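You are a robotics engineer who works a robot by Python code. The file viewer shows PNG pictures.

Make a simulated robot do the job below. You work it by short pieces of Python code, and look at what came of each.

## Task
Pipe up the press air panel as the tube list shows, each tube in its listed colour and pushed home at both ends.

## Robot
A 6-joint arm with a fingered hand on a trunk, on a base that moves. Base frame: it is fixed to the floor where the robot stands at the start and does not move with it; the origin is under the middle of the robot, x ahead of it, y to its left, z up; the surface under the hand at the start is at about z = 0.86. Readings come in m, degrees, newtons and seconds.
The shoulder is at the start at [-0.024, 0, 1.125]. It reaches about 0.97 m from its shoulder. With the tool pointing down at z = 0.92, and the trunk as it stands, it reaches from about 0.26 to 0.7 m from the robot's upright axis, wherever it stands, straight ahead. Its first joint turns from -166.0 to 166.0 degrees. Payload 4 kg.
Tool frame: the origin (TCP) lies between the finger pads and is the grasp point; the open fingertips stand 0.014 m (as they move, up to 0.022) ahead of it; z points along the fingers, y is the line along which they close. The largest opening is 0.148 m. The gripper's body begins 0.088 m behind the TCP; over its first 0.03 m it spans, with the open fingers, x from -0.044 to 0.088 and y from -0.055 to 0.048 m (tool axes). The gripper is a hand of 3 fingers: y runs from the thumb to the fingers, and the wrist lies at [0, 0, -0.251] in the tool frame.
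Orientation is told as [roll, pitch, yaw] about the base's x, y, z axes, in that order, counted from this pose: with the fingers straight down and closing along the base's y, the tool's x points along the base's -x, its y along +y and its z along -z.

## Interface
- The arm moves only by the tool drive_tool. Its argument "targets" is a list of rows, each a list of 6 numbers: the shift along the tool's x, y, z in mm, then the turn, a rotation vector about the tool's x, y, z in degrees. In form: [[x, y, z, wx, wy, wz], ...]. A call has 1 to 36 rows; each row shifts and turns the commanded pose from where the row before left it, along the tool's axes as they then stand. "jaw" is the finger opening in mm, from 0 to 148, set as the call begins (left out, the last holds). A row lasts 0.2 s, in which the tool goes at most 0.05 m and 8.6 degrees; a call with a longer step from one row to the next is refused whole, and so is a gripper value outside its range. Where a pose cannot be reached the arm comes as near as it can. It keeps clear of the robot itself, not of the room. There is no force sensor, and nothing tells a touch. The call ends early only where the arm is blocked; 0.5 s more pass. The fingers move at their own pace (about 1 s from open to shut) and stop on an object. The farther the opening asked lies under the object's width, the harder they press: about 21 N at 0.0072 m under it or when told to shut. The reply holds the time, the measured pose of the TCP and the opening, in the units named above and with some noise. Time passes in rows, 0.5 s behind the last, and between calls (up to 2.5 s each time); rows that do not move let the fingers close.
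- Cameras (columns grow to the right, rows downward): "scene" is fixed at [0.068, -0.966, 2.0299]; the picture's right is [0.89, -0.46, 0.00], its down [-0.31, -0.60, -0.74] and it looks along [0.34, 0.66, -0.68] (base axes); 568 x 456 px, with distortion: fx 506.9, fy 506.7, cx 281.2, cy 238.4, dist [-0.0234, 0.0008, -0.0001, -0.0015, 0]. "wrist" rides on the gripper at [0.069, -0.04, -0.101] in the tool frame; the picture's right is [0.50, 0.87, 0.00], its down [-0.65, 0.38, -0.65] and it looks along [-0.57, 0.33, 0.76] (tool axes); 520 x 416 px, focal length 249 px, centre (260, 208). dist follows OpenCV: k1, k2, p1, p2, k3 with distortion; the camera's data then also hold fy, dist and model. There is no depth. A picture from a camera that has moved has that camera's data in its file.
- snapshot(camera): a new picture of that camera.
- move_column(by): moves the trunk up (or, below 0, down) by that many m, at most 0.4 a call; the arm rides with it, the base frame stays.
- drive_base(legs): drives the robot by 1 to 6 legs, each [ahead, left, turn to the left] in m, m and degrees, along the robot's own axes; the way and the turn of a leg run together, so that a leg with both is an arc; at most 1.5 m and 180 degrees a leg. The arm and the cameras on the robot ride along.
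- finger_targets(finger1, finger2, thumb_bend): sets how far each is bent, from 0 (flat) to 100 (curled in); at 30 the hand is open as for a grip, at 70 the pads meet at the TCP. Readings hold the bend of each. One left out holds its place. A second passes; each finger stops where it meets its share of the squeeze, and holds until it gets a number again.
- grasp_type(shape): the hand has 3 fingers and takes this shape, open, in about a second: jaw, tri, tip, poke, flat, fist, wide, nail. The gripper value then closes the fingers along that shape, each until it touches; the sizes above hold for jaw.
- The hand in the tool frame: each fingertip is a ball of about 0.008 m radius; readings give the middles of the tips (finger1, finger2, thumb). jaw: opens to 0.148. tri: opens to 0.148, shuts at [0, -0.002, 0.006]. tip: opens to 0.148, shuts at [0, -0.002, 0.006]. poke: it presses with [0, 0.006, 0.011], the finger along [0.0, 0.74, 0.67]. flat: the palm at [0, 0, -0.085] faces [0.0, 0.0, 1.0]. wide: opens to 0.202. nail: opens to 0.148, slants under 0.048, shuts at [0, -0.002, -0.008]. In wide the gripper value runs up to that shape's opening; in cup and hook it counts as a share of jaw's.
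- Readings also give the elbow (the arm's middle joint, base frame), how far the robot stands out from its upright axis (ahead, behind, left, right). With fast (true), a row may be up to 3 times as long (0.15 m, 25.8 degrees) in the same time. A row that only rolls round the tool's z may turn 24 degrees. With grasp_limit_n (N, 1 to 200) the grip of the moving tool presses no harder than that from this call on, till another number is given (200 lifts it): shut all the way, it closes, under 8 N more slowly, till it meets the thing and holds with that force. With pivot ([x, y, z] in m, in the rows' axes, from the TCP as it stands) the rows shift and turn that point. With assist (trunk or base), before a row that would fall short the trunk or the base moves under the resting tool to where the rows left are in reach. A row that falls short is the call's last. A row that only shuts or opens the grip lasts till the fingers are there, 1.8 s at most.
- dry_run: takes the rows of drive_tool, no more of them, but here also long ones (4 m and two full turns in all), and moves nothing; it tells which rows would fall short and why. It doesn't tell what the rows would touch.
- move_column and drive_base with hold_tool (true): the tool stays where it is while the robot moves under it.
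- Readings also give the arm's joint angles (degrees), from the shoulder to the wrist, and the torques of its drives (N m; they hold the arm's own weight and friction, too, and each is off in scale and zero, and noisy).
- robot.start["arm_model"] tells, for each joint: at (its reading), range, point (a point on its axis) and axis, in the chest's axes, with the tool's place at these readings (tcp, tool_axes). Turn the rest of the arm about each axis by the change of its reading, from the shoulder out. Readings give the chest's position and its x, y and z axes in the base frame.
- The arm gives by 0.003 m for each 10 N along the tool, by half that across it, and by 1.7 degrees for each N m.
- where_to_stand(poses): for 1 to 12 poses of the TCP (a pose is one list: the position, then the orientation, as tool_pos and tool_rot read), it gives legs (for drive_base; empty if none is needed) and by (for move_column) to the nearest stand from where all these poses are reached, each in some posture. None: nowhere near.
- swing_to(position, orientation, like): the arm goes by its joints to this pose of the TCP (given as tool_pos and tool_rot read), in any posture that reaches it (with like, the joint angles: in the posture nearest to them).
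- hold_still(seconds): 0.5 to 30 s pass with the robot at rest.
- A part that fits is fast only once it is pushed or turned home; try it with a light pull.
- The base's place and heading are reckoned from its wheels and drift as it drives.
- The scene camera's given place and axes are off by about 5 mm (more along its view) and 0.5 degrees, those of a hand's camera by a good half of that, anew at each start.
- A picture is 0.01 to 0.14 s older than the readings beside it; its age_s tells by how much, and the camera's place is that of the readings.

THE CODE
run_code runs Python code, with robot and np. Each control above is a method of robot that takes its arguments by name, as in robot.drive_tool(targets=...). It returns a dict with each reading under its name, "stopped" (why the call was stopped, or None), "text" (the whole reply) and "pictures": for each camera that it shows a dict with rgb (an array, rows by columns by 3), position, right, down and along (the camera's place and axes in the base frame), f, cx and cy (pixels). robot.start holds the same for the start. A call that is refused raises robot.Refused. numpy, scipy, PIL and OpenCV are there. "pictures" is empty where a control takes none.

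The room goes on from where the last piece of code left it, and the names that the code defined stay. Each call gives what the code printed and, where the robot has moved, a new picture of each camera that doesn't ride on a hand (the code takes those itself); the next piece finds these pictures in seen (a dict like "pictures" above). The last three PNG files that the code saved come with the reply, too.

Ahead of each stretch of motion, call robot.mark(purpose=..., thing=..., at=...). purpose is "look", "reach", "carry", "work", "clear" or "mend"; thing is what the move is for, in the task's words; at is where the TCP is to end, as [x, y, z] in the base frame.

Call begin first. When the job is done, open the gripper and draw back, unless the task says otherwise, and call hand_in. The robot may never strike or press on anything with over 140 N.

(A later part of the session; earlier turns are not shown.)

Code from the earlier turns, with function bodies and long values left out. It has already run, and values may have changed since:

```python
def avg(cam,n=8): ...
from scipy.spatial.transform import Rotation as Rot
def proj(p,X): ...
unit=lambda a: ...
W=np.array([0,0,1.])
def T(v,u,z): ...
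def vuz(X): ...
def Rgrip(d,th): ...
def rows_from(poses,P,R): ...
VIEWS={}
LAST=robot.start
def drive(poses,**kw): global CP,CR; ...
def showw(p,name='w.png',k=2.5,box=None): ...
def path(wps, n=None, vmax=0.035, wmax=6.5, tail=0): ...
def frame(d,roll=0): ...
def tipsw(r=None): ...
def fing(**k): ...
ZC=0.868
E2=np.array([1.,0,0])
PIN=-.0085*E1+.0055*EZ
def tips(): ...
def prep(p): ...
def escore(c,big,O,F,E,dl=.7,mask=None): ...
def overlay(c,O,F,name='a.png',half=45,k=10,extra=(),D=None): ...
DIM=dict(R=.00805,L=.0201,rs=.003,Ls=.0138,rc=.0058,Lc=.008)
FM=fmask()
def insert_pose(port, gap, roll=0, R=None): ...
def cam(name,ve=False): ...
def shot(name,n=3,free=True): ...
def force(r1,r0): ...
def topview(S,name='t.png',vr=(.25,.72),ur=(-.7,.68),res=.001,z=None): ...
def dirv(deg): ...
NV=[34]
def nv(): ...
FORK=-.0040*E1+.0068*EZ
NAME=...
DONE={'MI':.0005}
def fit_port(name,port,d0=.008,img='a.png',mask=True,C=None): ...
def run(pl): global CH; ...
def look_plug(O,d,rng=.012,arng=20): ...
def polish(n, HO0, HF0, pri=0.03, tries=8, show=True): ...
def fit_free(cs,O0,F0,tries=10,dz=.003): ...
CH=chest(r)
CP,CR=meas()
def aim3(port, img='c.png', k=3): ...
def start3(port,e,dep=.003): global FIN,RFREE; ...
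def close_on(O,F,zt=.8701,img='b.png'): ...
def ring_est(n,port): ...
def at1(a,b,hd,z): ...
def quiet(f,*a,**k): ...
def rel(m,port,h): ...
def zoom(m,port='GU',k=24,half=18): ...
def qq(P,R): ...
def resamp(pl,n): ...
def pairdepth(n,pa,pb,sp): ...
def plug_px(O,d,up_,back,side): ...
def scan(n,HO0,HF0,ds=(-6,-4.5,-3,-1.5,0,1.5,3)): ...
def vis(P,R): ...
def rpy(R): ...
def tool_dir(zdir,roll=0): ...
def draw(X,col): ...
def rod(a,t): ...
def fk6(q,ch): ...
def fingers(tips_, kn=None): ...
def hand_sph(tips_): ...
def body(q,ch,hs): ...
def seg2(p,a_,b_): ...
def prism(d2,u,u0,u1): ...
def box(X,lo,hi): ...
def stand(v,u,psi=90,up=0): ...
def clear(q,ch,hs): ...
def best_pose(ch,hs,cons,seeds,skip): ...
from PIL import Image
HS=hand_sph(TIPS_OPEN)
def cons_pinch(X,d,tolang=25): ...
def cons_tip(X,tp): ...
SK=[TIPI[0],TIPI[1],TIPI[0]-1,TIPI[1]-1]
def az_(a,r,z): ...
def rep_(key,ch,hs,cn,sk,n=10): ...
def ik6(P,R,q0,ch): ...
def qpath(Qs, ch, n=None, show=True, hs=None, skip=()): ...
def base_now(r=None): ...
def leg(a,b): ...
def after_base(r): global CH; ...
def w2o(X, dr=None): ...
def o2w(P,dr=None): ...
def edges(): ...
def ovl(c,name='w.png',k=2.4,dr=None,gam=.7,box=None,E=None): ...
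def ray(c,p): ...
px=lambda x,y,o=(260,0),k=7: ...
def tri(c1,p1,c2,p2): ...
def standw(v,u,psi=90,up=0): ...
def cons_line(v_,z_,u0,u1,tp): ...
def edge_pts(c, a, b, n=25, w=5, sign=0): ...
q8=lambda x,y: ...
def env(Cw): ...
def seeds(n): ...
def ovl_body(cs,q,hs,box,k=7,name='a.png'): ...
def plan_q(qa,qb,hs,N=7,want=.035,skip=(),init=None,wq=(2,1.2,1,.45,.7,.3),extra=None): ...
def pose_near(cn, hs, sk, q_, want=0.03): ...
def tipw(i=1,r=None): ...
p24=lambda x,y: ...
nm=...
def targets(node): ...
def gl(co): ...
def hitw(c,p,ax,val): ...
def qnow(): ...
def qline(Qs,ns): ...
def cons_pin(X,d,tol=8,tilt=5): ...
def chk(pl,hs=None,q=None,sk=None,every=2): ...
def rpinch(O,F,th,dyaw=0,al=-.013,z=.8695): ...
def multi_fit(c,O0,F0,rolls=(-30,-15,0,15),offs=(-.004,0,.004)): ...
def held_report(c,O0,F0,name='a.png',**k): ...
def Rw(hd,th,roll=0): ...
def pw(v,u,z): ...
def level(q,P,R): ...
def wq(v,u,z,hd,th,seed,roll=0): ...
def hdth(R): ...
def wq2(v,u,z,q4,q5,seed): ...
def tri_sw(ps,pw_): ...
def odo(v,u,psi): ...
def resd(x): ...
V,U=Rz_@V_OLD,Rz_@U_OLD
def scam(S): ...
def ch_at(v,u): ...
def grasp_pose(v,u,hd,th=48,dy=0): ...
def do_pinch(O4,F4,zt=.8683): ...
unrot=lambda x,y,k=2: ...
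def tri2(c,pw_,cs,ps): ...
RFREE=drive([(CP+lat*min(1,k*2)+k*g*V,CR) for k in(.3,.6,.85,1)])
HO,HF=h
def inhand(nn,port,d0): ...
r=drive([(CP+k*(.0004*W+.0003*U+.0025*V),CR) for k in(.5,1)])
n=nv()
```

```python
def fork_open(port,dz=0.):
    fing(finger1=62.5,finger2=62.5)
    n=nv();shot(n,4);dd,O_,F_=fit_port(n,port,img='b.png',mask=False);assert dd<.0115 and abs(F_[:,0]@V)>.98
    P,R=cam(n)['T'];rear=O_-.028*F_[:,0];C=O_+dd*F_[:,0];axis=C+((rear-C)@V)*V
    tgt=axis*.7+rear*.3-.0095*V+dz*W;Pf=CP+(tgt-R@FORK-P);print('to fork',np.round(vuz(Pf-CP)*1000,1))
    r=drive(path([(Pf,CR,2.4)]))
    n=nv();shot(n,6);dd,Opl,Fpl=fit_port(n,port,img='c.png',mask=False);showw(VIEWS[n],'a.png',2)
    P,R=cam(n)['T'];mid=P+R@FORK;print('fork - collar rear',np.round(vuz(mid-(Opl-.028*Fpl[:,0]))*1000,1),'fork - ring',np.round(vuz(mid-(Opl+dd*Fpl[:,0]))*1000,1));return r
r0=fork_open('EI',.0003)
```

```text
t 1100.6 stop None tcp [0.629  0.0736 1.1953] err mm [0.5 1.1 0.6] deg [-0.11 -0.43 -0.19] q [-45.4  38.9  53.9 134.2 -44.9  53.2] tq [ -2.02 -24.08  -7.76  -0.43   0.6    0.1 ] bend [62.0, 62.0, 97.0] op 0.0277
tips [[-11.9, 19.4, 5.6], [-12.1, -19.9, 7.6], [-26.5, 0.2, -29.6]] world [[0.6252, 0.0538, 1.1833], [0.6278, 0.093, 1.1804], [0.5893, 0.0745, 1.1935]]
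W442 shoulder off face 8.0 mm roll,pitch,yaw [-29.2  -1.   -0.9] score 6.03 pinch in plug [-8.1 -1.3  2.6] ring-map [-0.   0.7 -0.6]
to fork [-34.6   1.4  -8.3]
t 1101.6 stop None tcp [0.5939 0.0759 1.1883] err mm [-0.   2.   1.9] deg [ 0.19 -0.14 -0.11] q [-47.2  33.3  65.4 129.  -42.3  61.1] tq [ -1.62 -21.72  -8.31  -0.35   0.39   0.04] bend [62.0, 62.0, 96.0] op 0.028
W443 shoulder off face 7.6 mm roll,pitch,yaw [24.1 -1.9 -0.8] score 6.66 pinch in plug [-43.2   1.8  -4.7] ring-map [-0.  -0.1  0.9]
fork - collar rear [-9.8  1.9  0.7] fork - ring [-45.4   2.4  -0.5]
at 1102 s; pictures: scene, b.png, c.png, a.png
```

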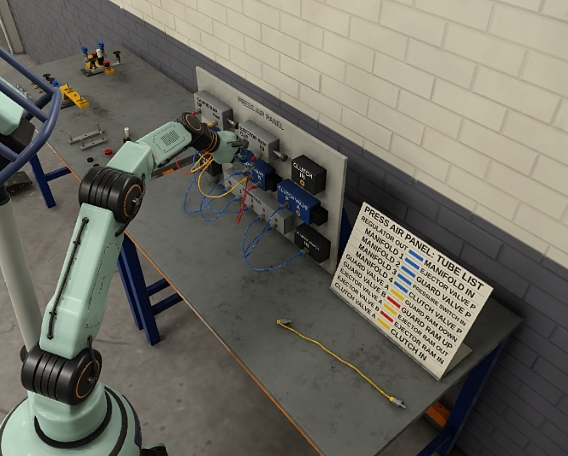

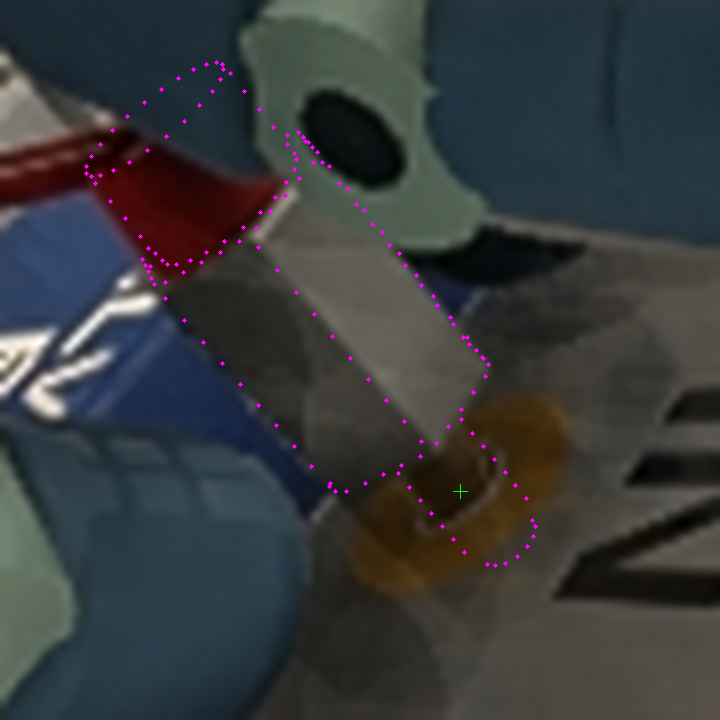

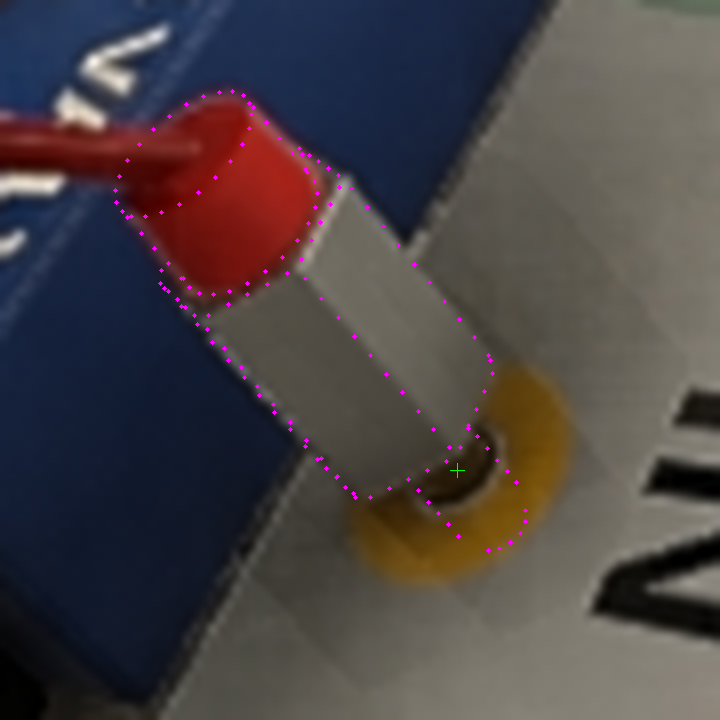

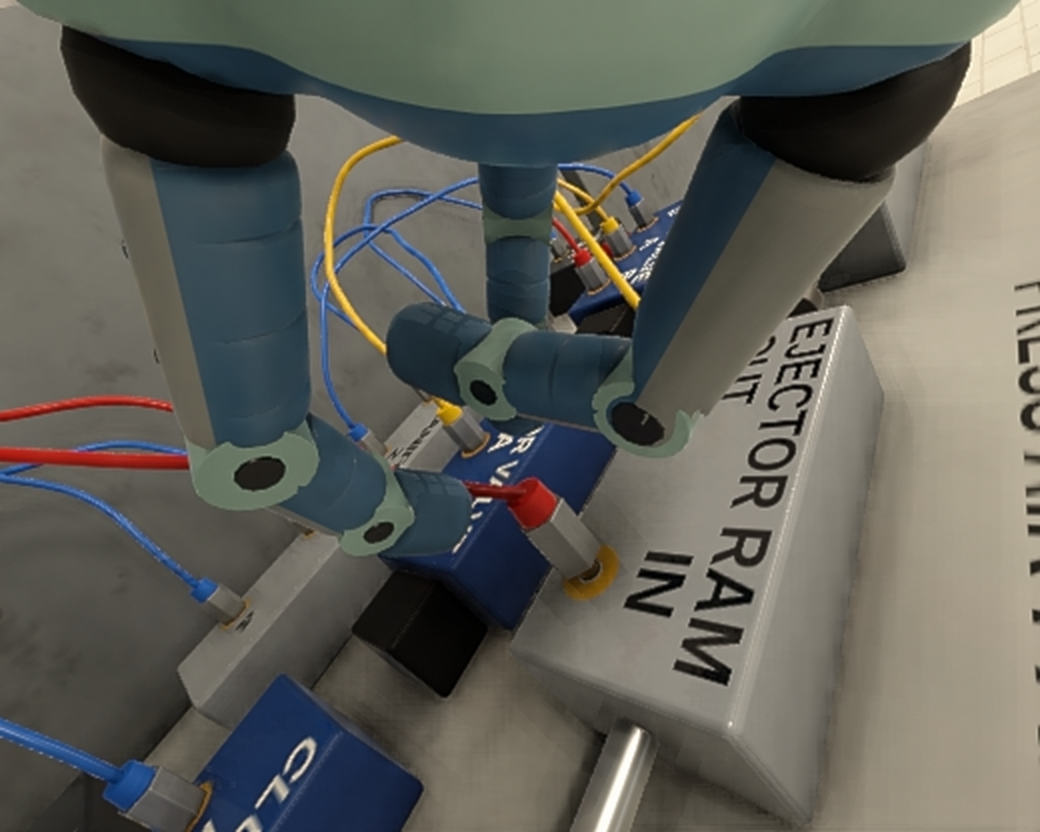

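```python
def fork_close(port):
    r=fing(finger1=70,finger2=70)
    n=nv();shot(n,5);dd,Opl,Fpl=fit_port(n,port,img='c.png');showw(VIEWS[n],'a.png',2)
    P,R=cam(n)['T'];mid=P+R@np.mean(LAST['fingertips'][:2],0);print('fork - collar rear',np.round(vuz(mid-(Opl-.028*Fpl[:,0]))*1000,1),'fork - ring',np.round(vuz(mid-(Opl+dd*Fpl[:,0]))*1000,1));return dd,Opl,Fpl,mid
r0=drive([(CP+k*(-.0016*U),CR) for k in(.6,1)])
dd,Opl,Fpl,mid=fork_close('EI')
```

```text
t 1102.6 stop None tcp [0.5928 0.0738 1.1874] err mm [-1.1  1.4  1. ] deg [ 0.3  -0.04 -0.11] q [-47.1  33.1  65.6 129.2 -42.2  61. ] tq [ -1.76 -22.07  -8.41  -0.38   0.42   0.03] bend [62.0, 62.0, 97.0] op 0.0279
t 1103.8 stop None tcp [0.5928 0.0738 1.1875] err mm [-1.1  1.4  1.1] deg [ 0.3  -0.04 -0.11] q [-47.1  33.1  65.6 129.2 -42.3  61. ] tq [ -1.8  -22.18  -8.09  -0.45   0.54   0.08] bend [69.0, 70.0, 100.0] op 0.0273
tips [[-4.2, 8.2, 6.0], [-4.0, -7.2, 5.8], [-26.5, 0.2, -29.6]] world [[0.5946, 0.0653, 1.1807], [0.5949, 0.0807, 1.1805], [0.5532, 0.0746, 1.186]]
W444 shoulder off face 7.0 mm roll,pitch,yaw [23.  -3.2 -1.7] score 6.68 pinch in plug [-39.5  -1.2   3.1] ring-map [-0.  -0.6  0.1]
fork - collar rear [-11.7  -0.9   2.5] fork - ring [-46.6   0.2   0.5]
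at 1104 s; pictures: scene, c.png, a.png
```

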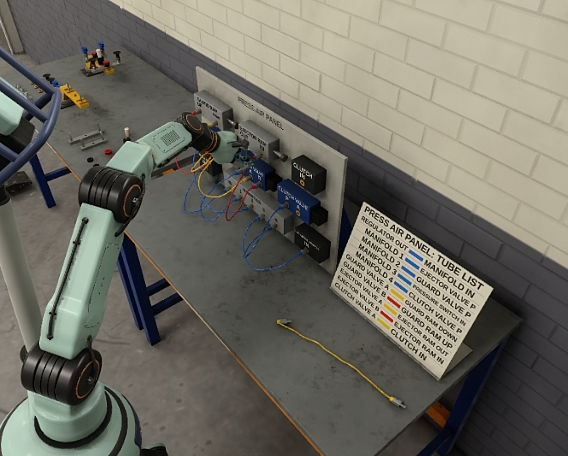

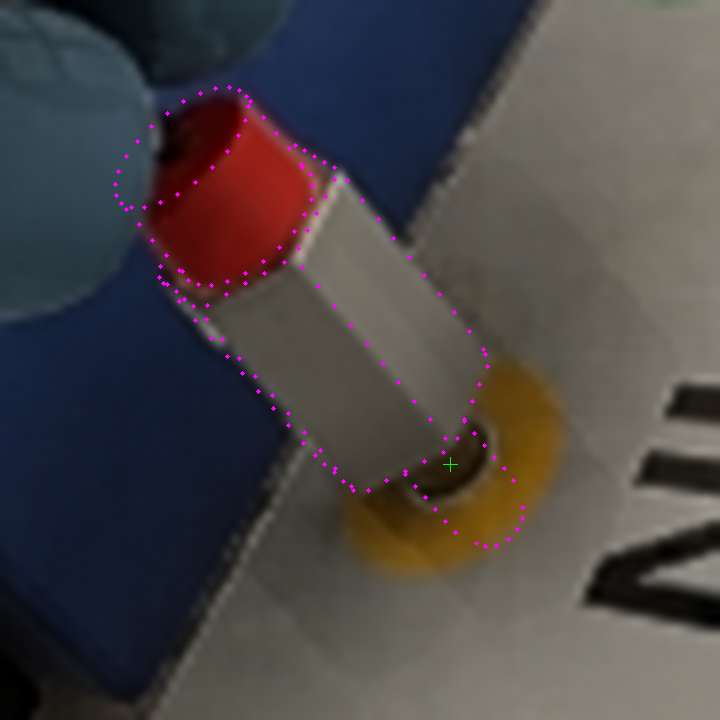

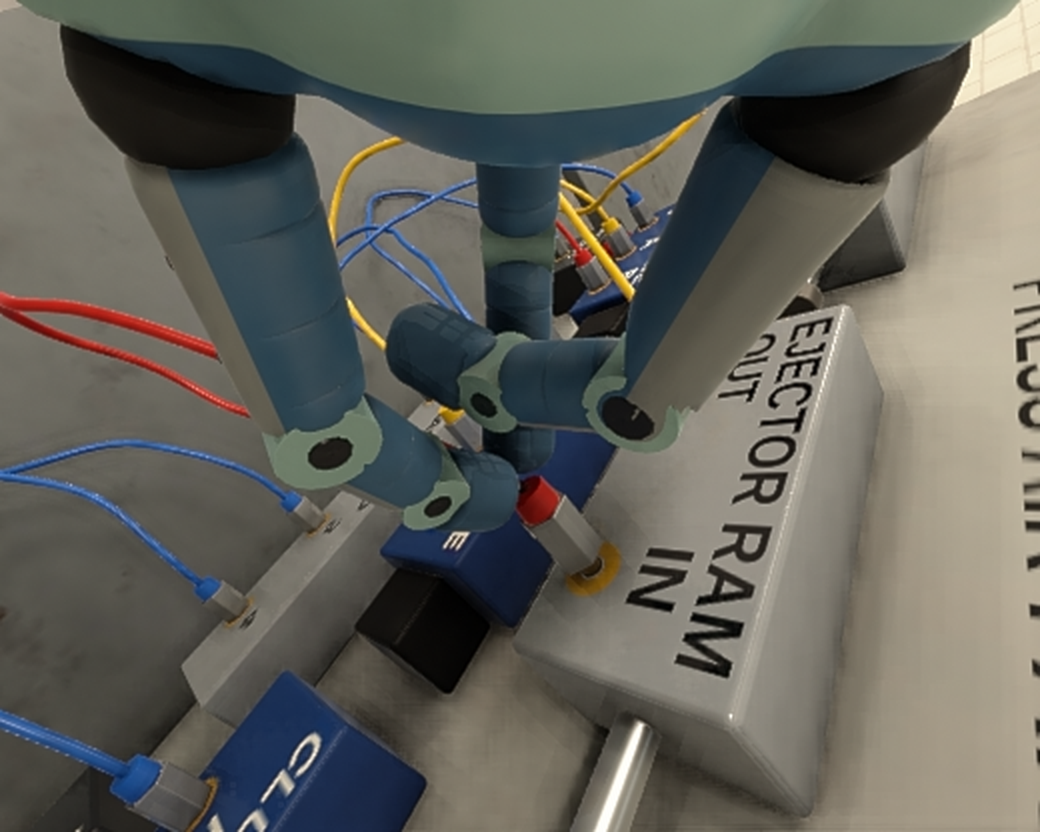

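```python
robot.mark(purpose='work',thing='push the tube home in '+NAME['EI'],at=[float(x) for x in CP+.017*V])
D=.0393-.035+dd+.0056
r=drive([(CP+k*D*V-.0013*W*min(1,4*k),CR) for k in(.14,.34,.56,.76,.92,1)]);print('push %.1f mm, force'%(D*1000),np.round(force(r,r0),1));tips()
n=nv();shot(n,4,free=False);dd=fit_port(n,'EI',img='b.png')[0]
```

```text
t 1105.3 stop None tcp [0.6037 0.0731 1.1878] err mm [-7.1  0.7  2.7] deg [ 0.2   0.26 -0.12] q [-46.3  35.5  61.4 131.8 -43.2  57.6] tq [  2.6  -23.08 -12.99  -2.18   2.92   0.02] bend [70.0, 70.0, 97.0] op 0.031
push 16.9 mm, force [19.7  2.3  1.9]
tips [[-3.0, 6.6, 5.9], [-2.6, -8.1, 5.1], [-25.1, 0.4, -34.0]] world [[0.6061, 0.0662, 1.1819], [0.6062, 0.0809, 1.1823], [0.5615, 0.0739, 1.1904]]
W445 shoulder off face 0.3 mm roll,pitch,yaw [22.5 -1.1 -2.9] score 5.79 pinch in plug [-35.7  -1.7   2.5] ring-map [-0.   0.5  0.2]
at 1106 s; pictures: scene, b.png
```

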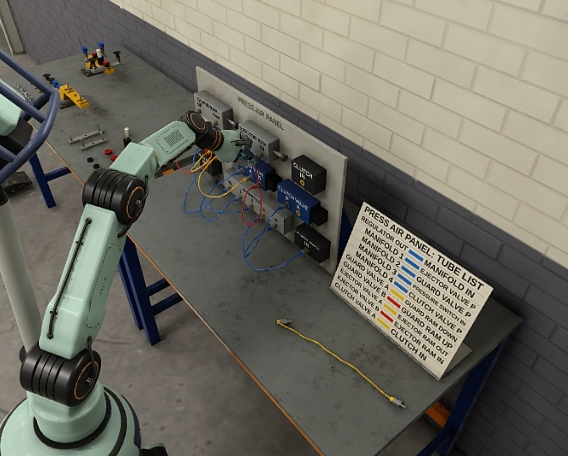

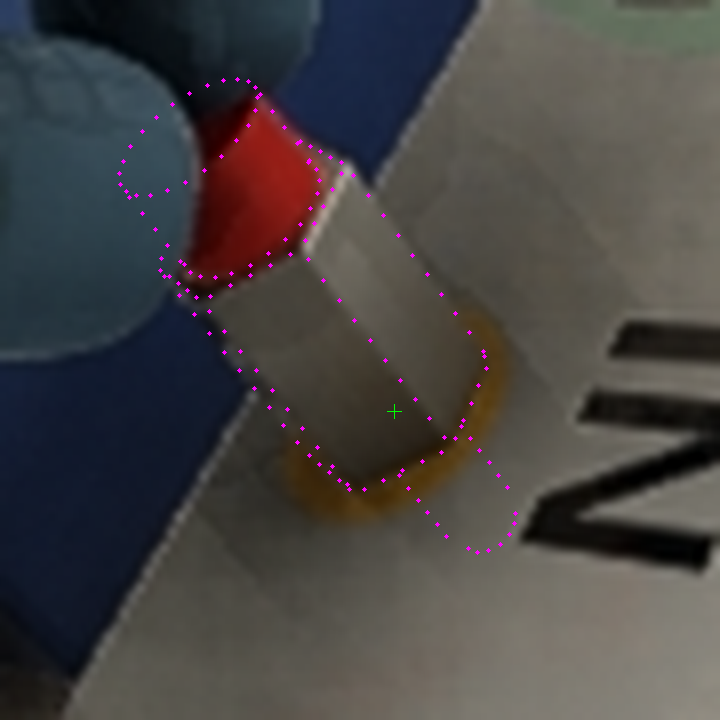

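```python
robot.mark(purpose='work',thing='light pull on the tube at '+NAME['EI'],at=[float(x) for x in CP+.008*V])
r=drive([(CP-k*V,CR) for k in(.005,.008)]);fing(finger1=62.7,finger2=62.7)
r0=drive([(CP+k*(.021*V+.0015*W+.0005*U),CR) for k in(.4,.8,1)]);r0=fing(finger1=68,finger2=68)
r=drive([(CP-k*V,CR) for k in(.002,.004)]);print('pull',np.round(force(r,r0),1));tips()
n=nv();shot(n,3,free=False);fit_port(n,'EI',img='b.png')
robot.mark(purpose='clear',thing='tube at '+NAME['EI'],at=[float(x) for x in CP-.05*V+.04*W])
fing(finger1=62.3,finger2=62.3)
n=nv();shot(n,4);DONE['EI']=fit_port(n,'EI',mask=False)[0]
S=avg('scene',8);topview(S,'t.png',vr=(.36,.60),ur=(-.72,-.2),res=.0004)
```

```text
t 1106.7 stop None tcp [0.6023 0.0711 1.1863] err mm [-0.5 -1.3  1.2] deg [ 0.1  -0.04 -0.31] q [-46.5  34.5  63.4 130.3 -42.3  59.4] tq [ -1.97 -22.77  -7.36  -0.54   0.52   0.15] bend [67.0, 69.0, 98.0] op 0.0284
t 1107.9 stop None tcp [0.602  0.0714 1.1865] err mm [-0.8 -1.   1.4] deg [ 0.1  -0.04 -0.21] q [-46.5  34.5  63.5 130.2 -42.3  59.4] tq [ -1.71 -22.43  -7.91  -0.48   0.49   0.1 ] bend [62.0, 62.0, 95.0] op 0.0287
tips [[-12.8, 19.3, 6.5], [-11.5, -20.6, 6.1], [-24.4, 0.3, -30.0]] world [[0.5982, 0.0517, 1.1731], [0.5999, 0.0916, 1.1731], [0.5633, 0.0722, 1.1869]]
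t 1109.0 stop None tcp [0.6235 0.0742 1.1872] err mm [-0.3  1.3  0.6] deg [ 0.1  -0.04 -0.31] q [-45.5  38.4  55.9 133.7 -44.   54.6] tq [ -1.65 -23.84  -8.08  -0.34   0.66   0.04] bend [62.0, 62.0, 96.0] op 0.0277
t 1110.4 stop None tcp [0.6236 0.0731 1.1869] err mm [-0.2  0.3  0.3] deg [ 0.1   0.06 -0.31] q [-45.5  38.4  56.1 133.6 -44.   54.7] tq [ -2.21 -25.62 -10.43  -0.85   1.47   0.03] bend [66.0, 67.0, 96.0] op 0.0281
tips [[-6.5, 13.2, 6.8], [-6.4, -12.0, 7.5], [-24.7, 0.3, -29.0]] world [[0.6243, 0.0596, 1.178], [0.6256, 0.0847, 1.1768], [0.5855, 0.074, 1.1865]]
t 1111.4 stop None tcp [0.6218 0.0727 1.1848] err mm [ 2.  -0.2 -1.8] deg [ 0.1  -0.04 -0.21] q [-45.6  37.7  57.7 132.7 -43.3  55.8] tq [ -3.3  -25.22  -8.53  -0.28   0.42   0.09] bend [67.0, 67.0, 96.0] op 0.0286
pull [-7.  -1.4 -0.9]
tips [[-3.6, 12.0, 7.2], [-3.8, -12.1, 6.5], [-24.7, 0.3, -29.0]] world [[0.6247, 0.0603, 1.1778], [0.6247, 0.0844, 1.1773], [0.5837, 0.0734, 1.1843]]
W446 shoulder off face 0.0 mm roll,pitch,yaw [21.6  0.2 -1.7] score 6.95 pinch in plug [-17.2  -0.8  -2.8] ring-map [0. 0. 0.]
t 1112.5 stop None tcp [0.6196 0.0733 1.1857] err mm [-0.2  0.4 -0.9] deg [ 0.1  -0.04 -0.21] q [-45.7  37.5  58.  132.7 -43.4  55.9] tq [ -1.85 -22.94  -8.14  -0.41   0.55   0.11] bend [62.0, 62.0, 96.0] op 0.0278
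tips [[-10.4, 19.9, 6.1], [-11.0, -19.1, 5.7], [-24.7, 0.3, -29.0]] world [[0.617, 0.0531, 1.1745], [0.6175, 0.0921, 1.173], [0.5815, 0.0741, 1.1852]]
W447 shoulder off face -0.1 mm roll,pitch,yaw [21.4 -0.3 -1.8] score 6.31 pinch in plug [-24.6  -1.1  -6.3] ring-map [-0.  -0.6  0.7]
at 1112 s; pictures: scene, b.png, a.png, t.png
```

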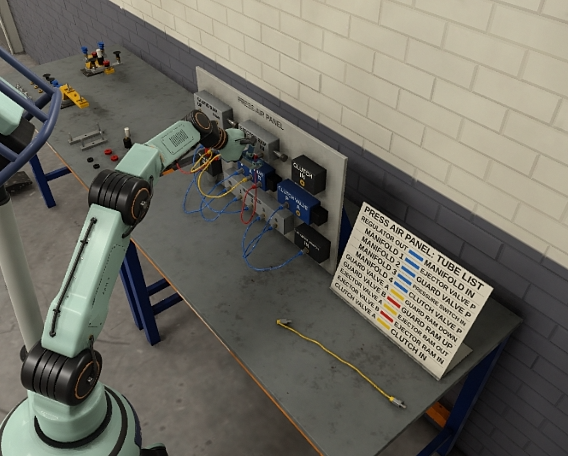

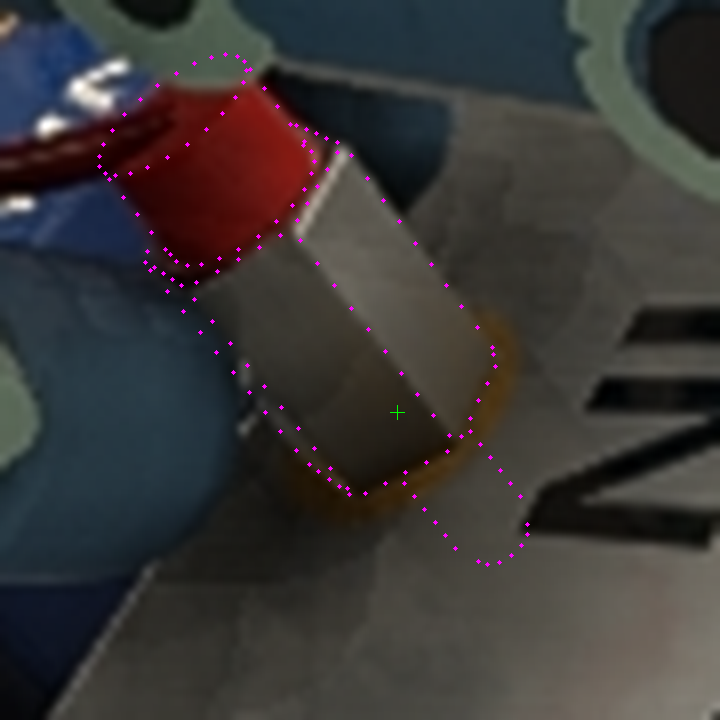

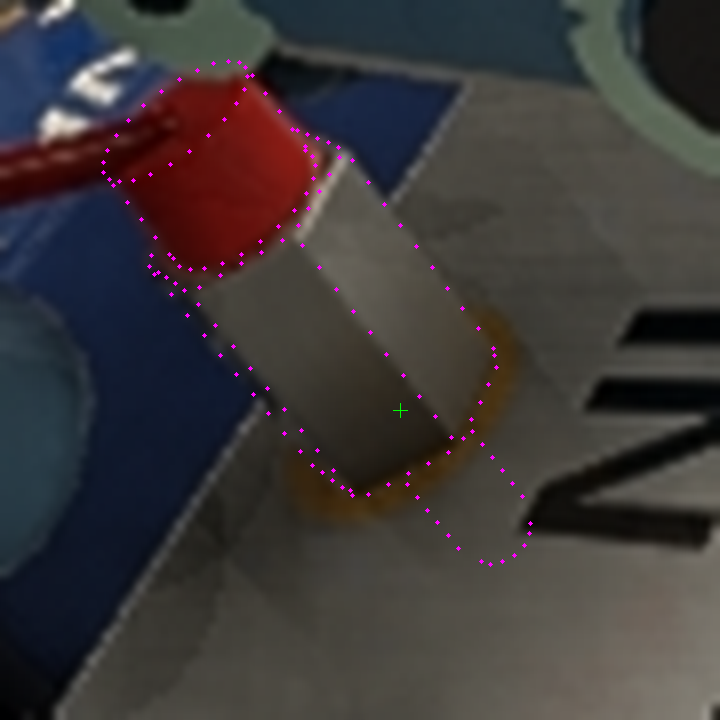

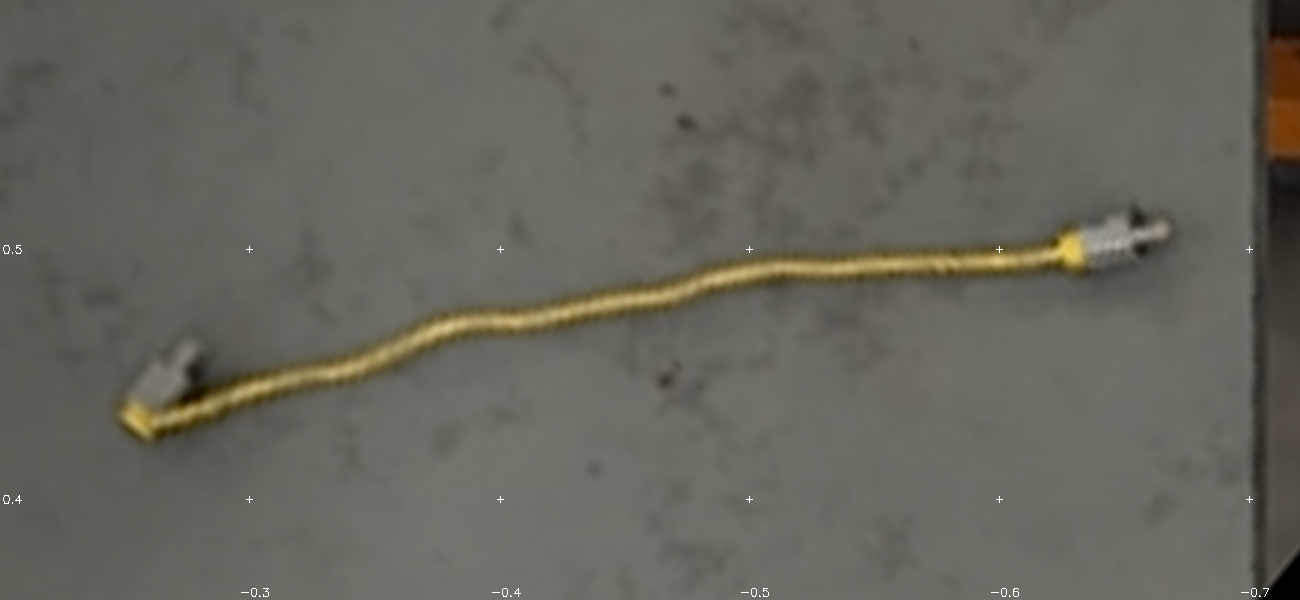

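```python
OL=T(.506,-.657,ZC);d=dirv(-81);R=Rgrip(d,51);Pn=OL-.014*d-R@PIN+.05*W-.028*d+.012*(R@E2);print(np.round(vuz(Pn),3),qq(Pn,R))
Q=[qnow()]
for w in [(.59,.073,1.215,-1,50),(.52,0.0,1.225,-8,50),(.48,-.22,1.17,-32,50),(.485,-.47,1.06,-63,50)]: Q.append(wq(*w,Q[-1]))
Q.append(ik6(Pn,R,Q[-1],CH)[0])
pl,QQ=qpath(Q,CH,hs=HS,skip=SK);print(robot.dry_run(targets=rows_from(pl[:36],CP,CR))['text'][:200])
```

```text
[ 0.488 -0.618  0.928] [[5, 49, 79, -74, 45, -62], [5, 49, 79, 106, -45, 118]]
(0.59, 0.073, 1.215, -1, 50) [-47  32  64 134 -43  57]  [346 418  92 225 334]
(0.52, 0.0, 1.225, -8, 50) [-46  17  86 124 -43  72]  [356 486 160 222 324]
(0.48, -0.22, 1.17, -32, 50) [-30   8 106 113 -42  94]  [301 518 192 207 239]
(0.485, -0.47, 1.06, -63, 50) [ -6  25  99 107 -42 111]  [191 498 247 279 177]
[-46  35  60 133 -43  56] [0.609 0.073 1.199] clear {'table': 330, 'wall': 402, 'panel': 76, 'gusset': 216, 'list': 323}
[-47  29  67 132 -43  59] [0.583 0.061 1.216] clear {'table': 348, 'wall': 427, 'panel': 101, 'gusset': 221, 'list': 329}
[-47  23  77 128 -43  66] [0.552 0.03  1.223] clear {'table': 354, 'wall': 457, 'panel': 131, 'gusset': 219, 'list': 325}
[-45  17  87 124 -43  73] [ 0.524 -0.015  1.221] clear {'table': 352, 'wall': 483, 'panel': 157, 'gusset': 212, 'list': 311}
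[-41  14  93 120 -43  79] [ 0.518 -0.078  1.205] clear {'table': 336, 'wall': 487, 'panel': 161, 'gusset': 193, 'list': 274}
[-36  11  99 117 -42  86] [ 0.506 -0.145  1.189] clear {'table': 320, 'wall': 496, 'panel': 170, 'gusset': 184, 'list': 251}
[-31   9 105 113 -42  93] [ 0.488 -0.211  1.171] clear {'table': 303, 'wall': 512, 'panel': 186, 'gusset': 200, 'list': 236}
[-24  12 104 111 -42  98] [ 0.494 -0.274  1.145] clear {'table': 277, 'wall': 503, 'panel': 181, 'gusset': 204, 'list': 211}
[-18  17 102 110 -42 102] [ 0.5   -0.34   1.116] clear {'table': 247, 'wall': 494, 'panel': 184, 'gusset': 216, 'list': 193}
[-12  21 100 108 -42 107] [ 0.498 -0.407  1.087] clear {'table': 218, 'wall': 492, 'panel': 209, 'gusset': 251, 'list': 181}
[ -6  26  98 107 -42 111] [ 0.491 -0.469  1.058] clear {'table': 189, 'wall': 494, 'panel': 243, 'gusset': 275, 'list': 173}
[ -2  33  92 107 -43 113] [ 0.496 -0.516  1.022] clear {'table': 153, 'wall': 483, 'panel': 236, 'gusset': 273, 'list': 151}
[  1  39  87 107 -44 115] [ 0.498 -0.557  0.986] clear {'table': 116, 'wall': 476, 'panel': 240, 'gusset': 281, 'list': 134}
[  3  44  82 106 -45 117] [ 0.494 -0.592  0.953] clear {'table': 84, 'wall': 476, 'panel': 251, 'gusset': 296, 'list': 122}
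[  5  49  79 106 -45 118] [ 0.488 -0.618  0.928] clear {'table': 58, 'wall': 479, 'panel': 264, 'gusset': 311, 'list': 116}
[  5  49  79 106 -45 118] [ 0.488 -0.618  0.928] clear {'table': 58, 'wall': 479, 'panel': 264, 'gusset': 311, 'list': 116}
rows 29 max step 36.5 4.2
every row is in reach
fingertips at the last pose, as now bent (base frame): [[0.579, -0.516, 0.916], [0.616, -0.503, 0.916], [0.585, -0.476, 0.927]]
at 1112 s; pictures: scene
```

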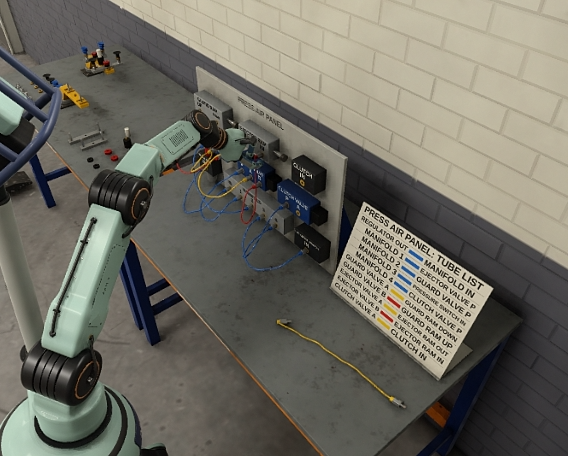

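```python
robot.mark(purpose='reach',thing='yellow tube for the clutch, first end',at=[float(x) for x in Pn])
r=run(pl)
O,F=look_plug(OL,dirv(-81));print(np.round(vuz(O),4),np.round(vuz(F[:,0]),3))
c=cam('W%d'%NV[0]);O_,F_=fit_free(c,O,F,tries=8);overlay(c,O,F,'a.png',k=8)
```

```text
t 1118.7 stop None tcp [ 0.4886 -0.6182  0.9294] err mm [0.9 0.2 1.6] deg [ 0.33 -0.15  0.05] q [  5.5  48.3  78.7 106.9 -45.1 117.8] tq [  0.53 -24.4   -6.07  -0.49  -0.27   0.08] bend [62.0, 62.0, 96.0] op 0.0282
plug [ 0.5098 -0.6558  0.8677] dir -78.0 roll -14.6 score 6.03
[ 0.5098 -0.6558  0.8677] [ 0.207 -0.978  0.   ]
5.89 [ 0.5119 -0.6575  0.8645] centre z 0.8642 dir -78.8 pitch 1.5
5.89 [ 0.512  -0.6577  0.8643] centre z 0.8640 dir -79.0 pitch 2.0
5.88 [ 0.5117 -0.6574  0.8648] centre z 0.8645 dir -78.8 pitch 1.5
5.88 [ 0.5119 -0.6575  0.8645] centre z 0.8642 dir -78.9 pitch 1.7
5.88 [ 0.5119 -0.6576  0.8644] centre z 0.8641 dir -78.9 pitch 1.7
at 1119 s; pictures: scene, w.png, a.png
```

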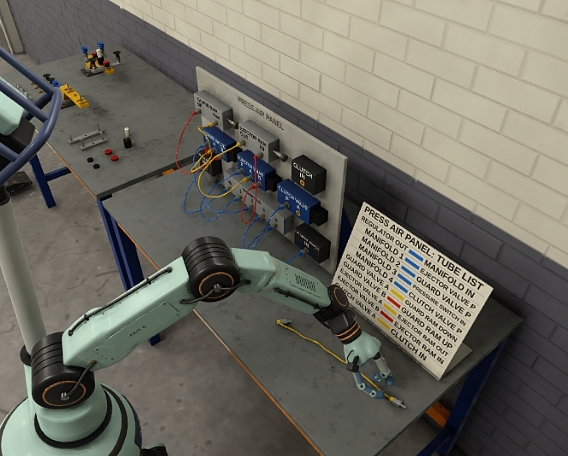

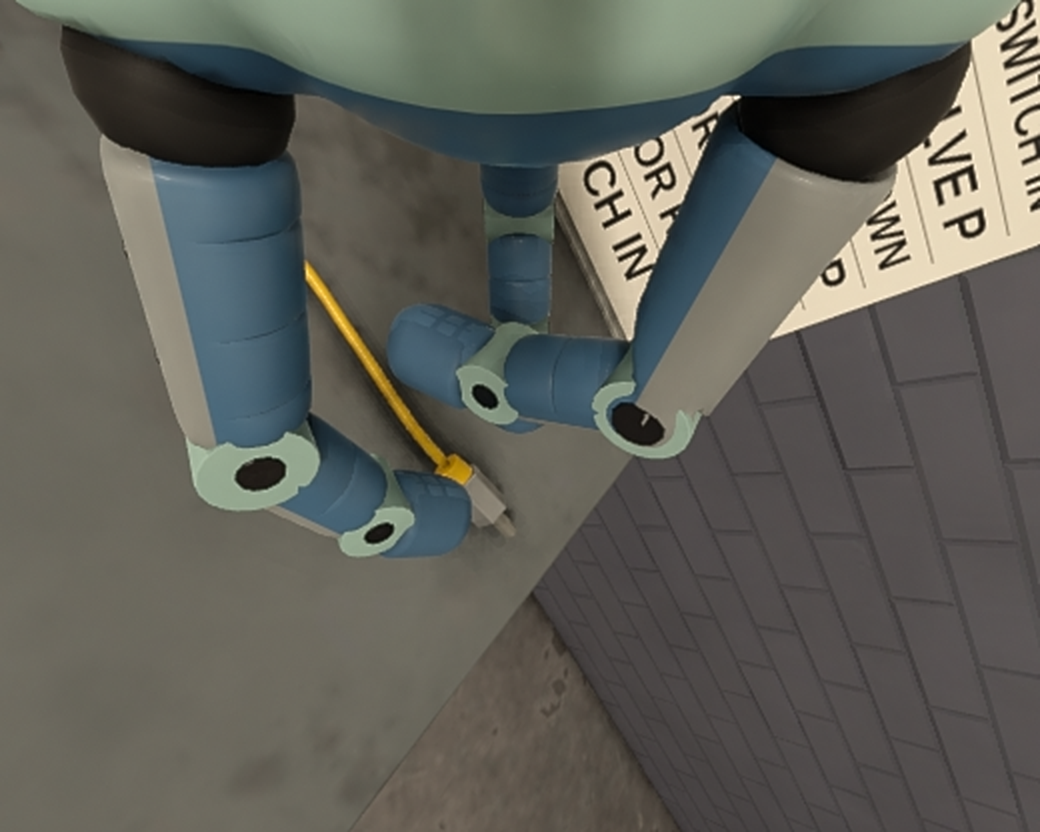

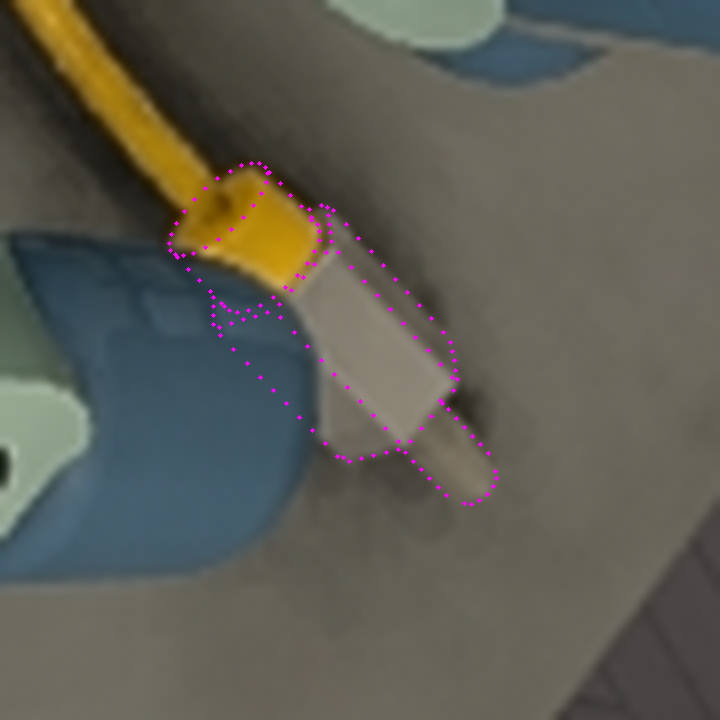

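```python
d=unit(F[:,0]*[1,1,0]);R=Rgrip(d,51);t=np.mean(LAST['fingertips'][:2],0);Pg=O-.0115*d-R@t;Pg[2]=.8708-(R@t)[2];print(qq(Pg,R),np.round(vuz(Pg),4))
robot.mark(purpose='reach',thing='yellow tube for the clutch, first end',at=[float(x) for x in Pg])
r=run(path([(Pg+.02*W-.001*d+.001*(R@E2),R,2.2),(Pg,R,2.3)]));tips()
n=nv();shot(n,6,free=False);c=cam(n);O4,F4=fit_free(c,O,F,tries=8);overlay(c,O4,F4,'a.png');Fd=frame(unit(F4[:,0]*[1,1,0]));print('tips rel',np.round((tipsw()[:2]-O4)@Fd*1000,1).tolist());showw(VIEWS[n],'b.png',2)
```

```text
[[7, 56, 72, -76, 42, -63], [7, 56, 72, 104, -42, 117]] [ 0.5083 -0.6466  0.8828]
t 1120.3 stop None tcp [ 0.5078 -0.645   0.8822] err mm [-0.5  1.6 -0.6] deg [ 0.14 -0.18 -0.11] q [  7.6  55.9  71.6 103.8 -41.4 117.4] tq [  0.55 -25.23  -6.22  -0.53  -0.25   0.11] bend [62.0, 62.0, 96.0] op 0.0281
tips [[-10.4, 19.9, 6.1], [-11.0, -19.1, 5.7], [-24.7, 0.3, -29.0]] world [[0.488, -0.6473, 0.8702], [0.526, -0.6386, 0.8701], [0.4997, -0.6078, 0.8813]]
6.87 [ 0.5108 -0.6554  0.8658] centre z 0.8658 dir -77.5 pitch 0.2
6.87 [ 0.5108 -0.6554  0.8658] centre z 0.8658 dir -77.5 pitch 0.1
6.87 [ 0.5109 -0.6554  0.8658] centre z 0.8657 dir -77.6 pitch 0.3
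6.87 [ 0.511  -0.6554  0.8656] centre z 0.8656 dir -77.5 pitch 0.2
6.87 [ 0.5111 -0.6555  0.8655] centre z 0.8654 dir -77.6 pitch 0.4
tips rel [[-12.8, -20.6, 4.4], [-13.1, 18.4, 4.3]]
at 1120 s; pictures: scene, a.png, b.png
```

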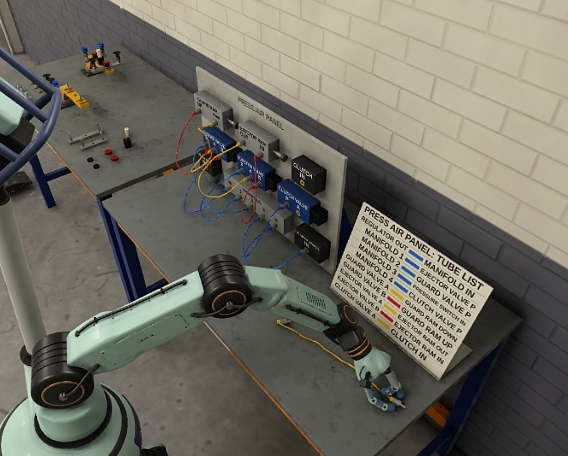

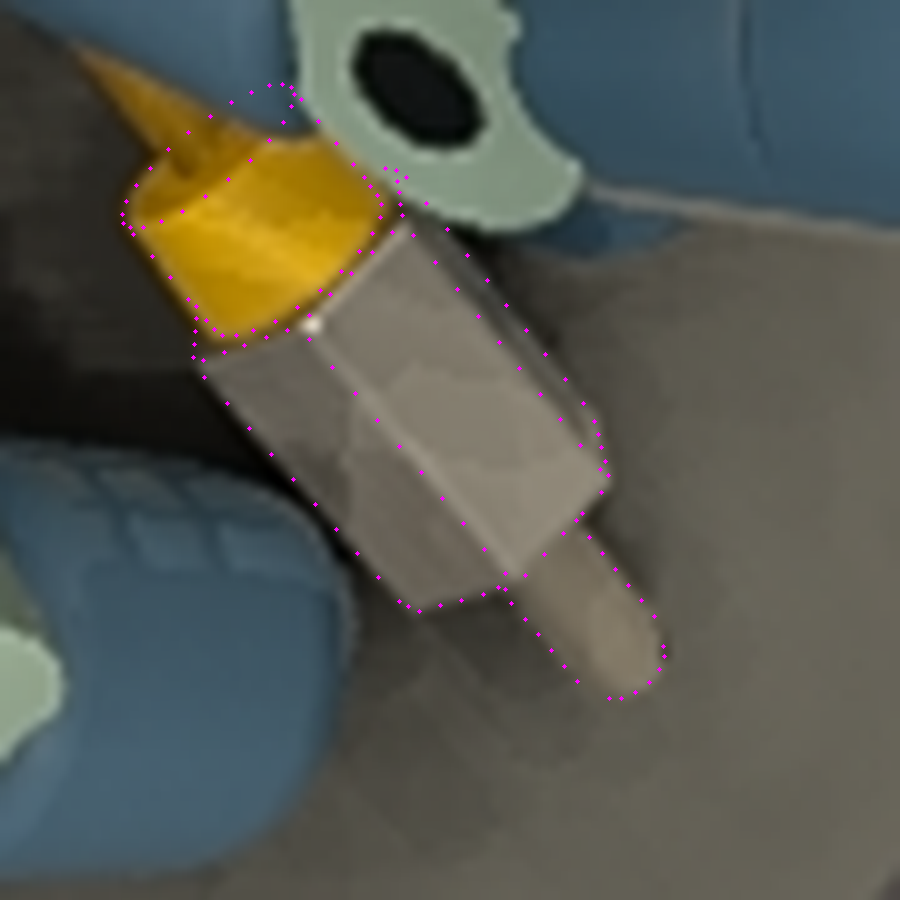

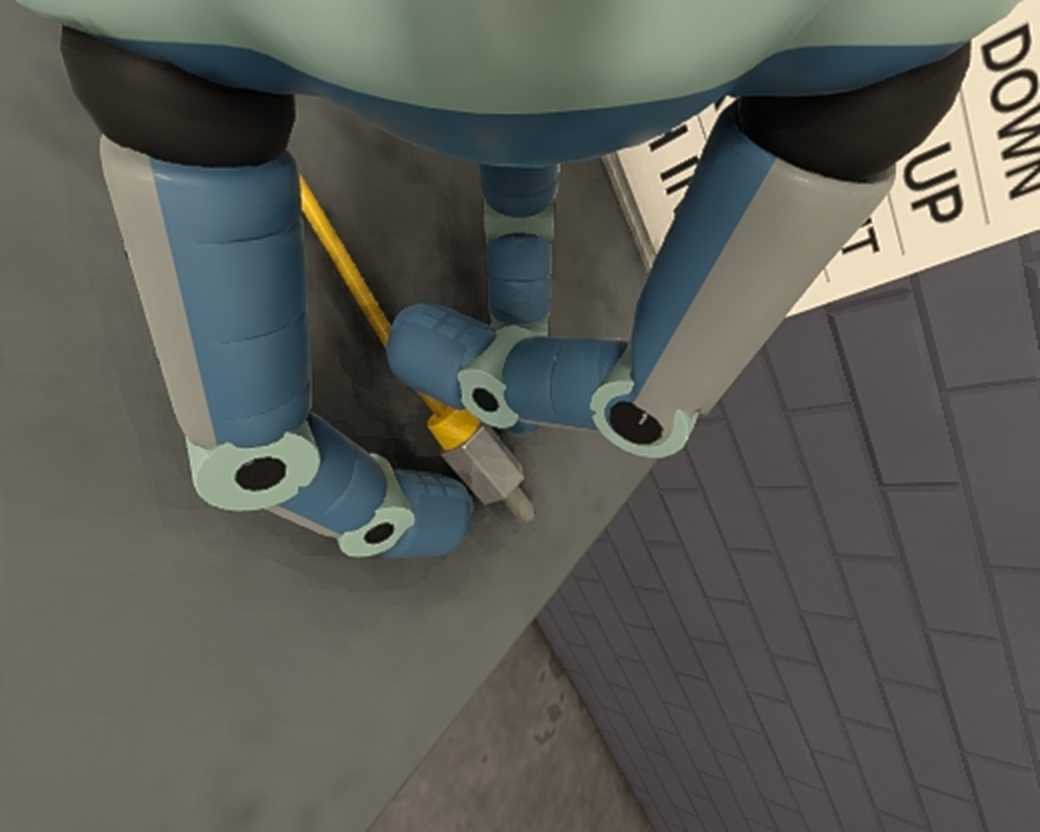

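```python
do_pinch(O4,F4,zt=.8682)
```

```text
t 1121.2 stop None tcp [ 0.5078 -0.6451  0.8826] err mm [-0.5  1.5 -0.2] deg [ 0.14 -0.18 -0.11] q [  7.6  55.8  71.7 103.8 -41.4 117.4] tq [  0.54 -25.47  -6.47  -0.43  -0.29   0.08] bend [65.0, 65.0, 96.0] op 0.0266
tips [[-9.2, 14.5, 5.9], [-8.6, -15.7, 5.7], [-24.7, 0.3, -29.0]] world [[0.4934, -0.6469, 0.8717], [0.523, -0.6409, 0.8724], [0.4996, -0.6079, 0.8817]]
0.871833342674944 -0.0036333426749439734
t 1122.1 stop None tcp [ 0.5082 -0.646   0.8798] err mm [-0.1  0.6  0.6] deg [ 0.14 -0.18 -0.11] q [  7.5  56.2  71.5 103.6 -41.4 117.7] tq [  0.67 -24.94  -6.03  -0.37  -0.27   0.07] bend [65.0, 65.0, 95.0] op 0.027
settled [[-11.1, -15.0, 3.1], [-10.5, 15.2, 3.8]] [-0.1084 -0.196  -0.7303]
t 1123.0 stop None tcp [ 0.5081 -0.6461  0.8795] err mm [-0.2  0.5  0.3] deg [ 0.14 -0.18 -0.11] q [  7.6  56.2  71.5 103.6 -41.4 117.7] tq [  0.59 -25.02  -6.59  -0.48  -0.33   0.08] bend [67.0, 65.0, 96.0] op 0.0287
tips [[-5.2, 12.3, 7.6], [-6.7, -13.8, 9.0], [-24.7, 0.3, -29.0]] world [[0.4966, -0.6512, 0.8706], [0.5222, -0.646, 0.8687], [0.5, -0.6089, 0.8786]]
tip distance 26.2
held: score 6.76 pitch up -0.9 yaw left 2.9 roll -18.1; pinch in plug frame [-11.9  -0.1   2.7] tip(tool) [ 8.2 -1.3 29.9] spread [0.3, 0.4, 0.2, 1.0]
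at 1123 s; pictures: scene, b.png
```

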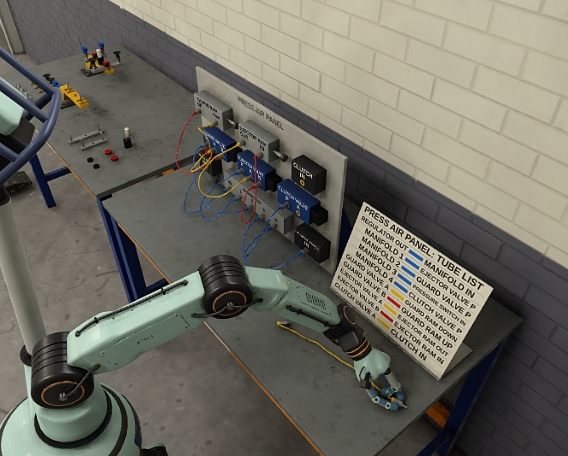

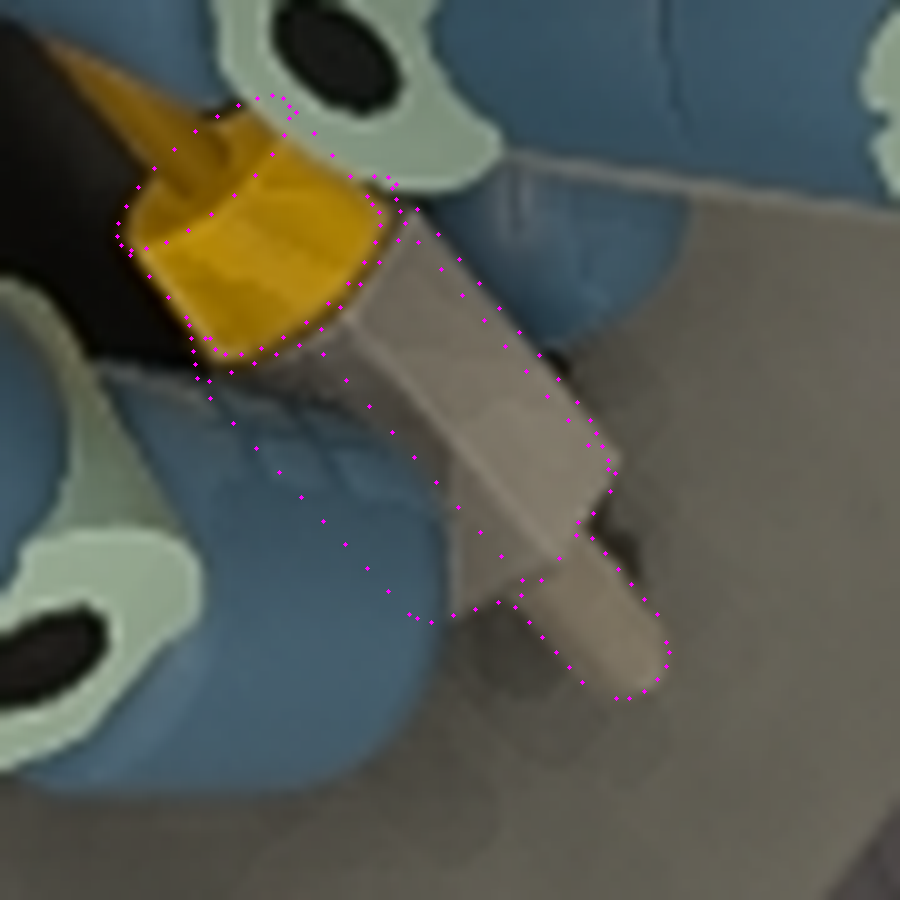

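```python
HF=HF@Rot.from_rotvec([np.radians(-12),0,0]).as_matrix()
Pg,Rg=insert_pose('CA',.013,0)
robot.mark(purpose='carry',thing='yellow tube to CLUTCH VALVE A',at=[float(x) for x in Pg])
r=run(path([(CP+.008*W+.002*U,CR,1.6),(CP+.04*W+.018*U-.003*V,CR,2.2)]));tips()
n=nv();shot(n,8);c=cam(n);h=polish(n,HO,HF,pri=.05);P,R=c['T'];overlay(c,P+R@h[0],R@h[1],'a.png');showw(VIEWS[n],'b.png',2)
```

```text
t 1124.5 stop None tcp [ 0.5054 -0.628   0.9193] err mm [0.1 0.7 0.1] deg [ 0.24 -0.15 -0.11] q [  6.2  50.7  75.5 105.7 -42.8 115.9] tq [  0.53 -24.66  -7.01  -0.37  -0.41   0.05] bend [66.0, 65.0, 96.0] op 0.0286
tips [[-6.3, 13.3, 8.1], [-7.7, -14.0, 9.4], [-24.7, 0.3, -29.0]] world [[0.4929, -0.6329, 0.9093], [0.5197, -0.6274, 0.9074], [0.4973, -0.5907, 0.9185]]
 5.72 pitch -0.2 yaw 1.3 [-12.4   0.1   2.8] [ 7.6 -0.9 30.6]
 5.70 pitch -0.1 yaw 1.2 [-12.4  -0.    2.9] [ 7.6 -0.9 30.8]
 5.69 pitch -0.3 yaw 1.4 [-12.3   0.1   2.8] [ 7.5 -0.9 30.6]
 5.69 pitch -0.3 yaw 1.4 [-12.3   0.2   2.7] [ 7.6 -0.8 30.5]
at 1125 s; pictures: scene, a.png, b.png
```

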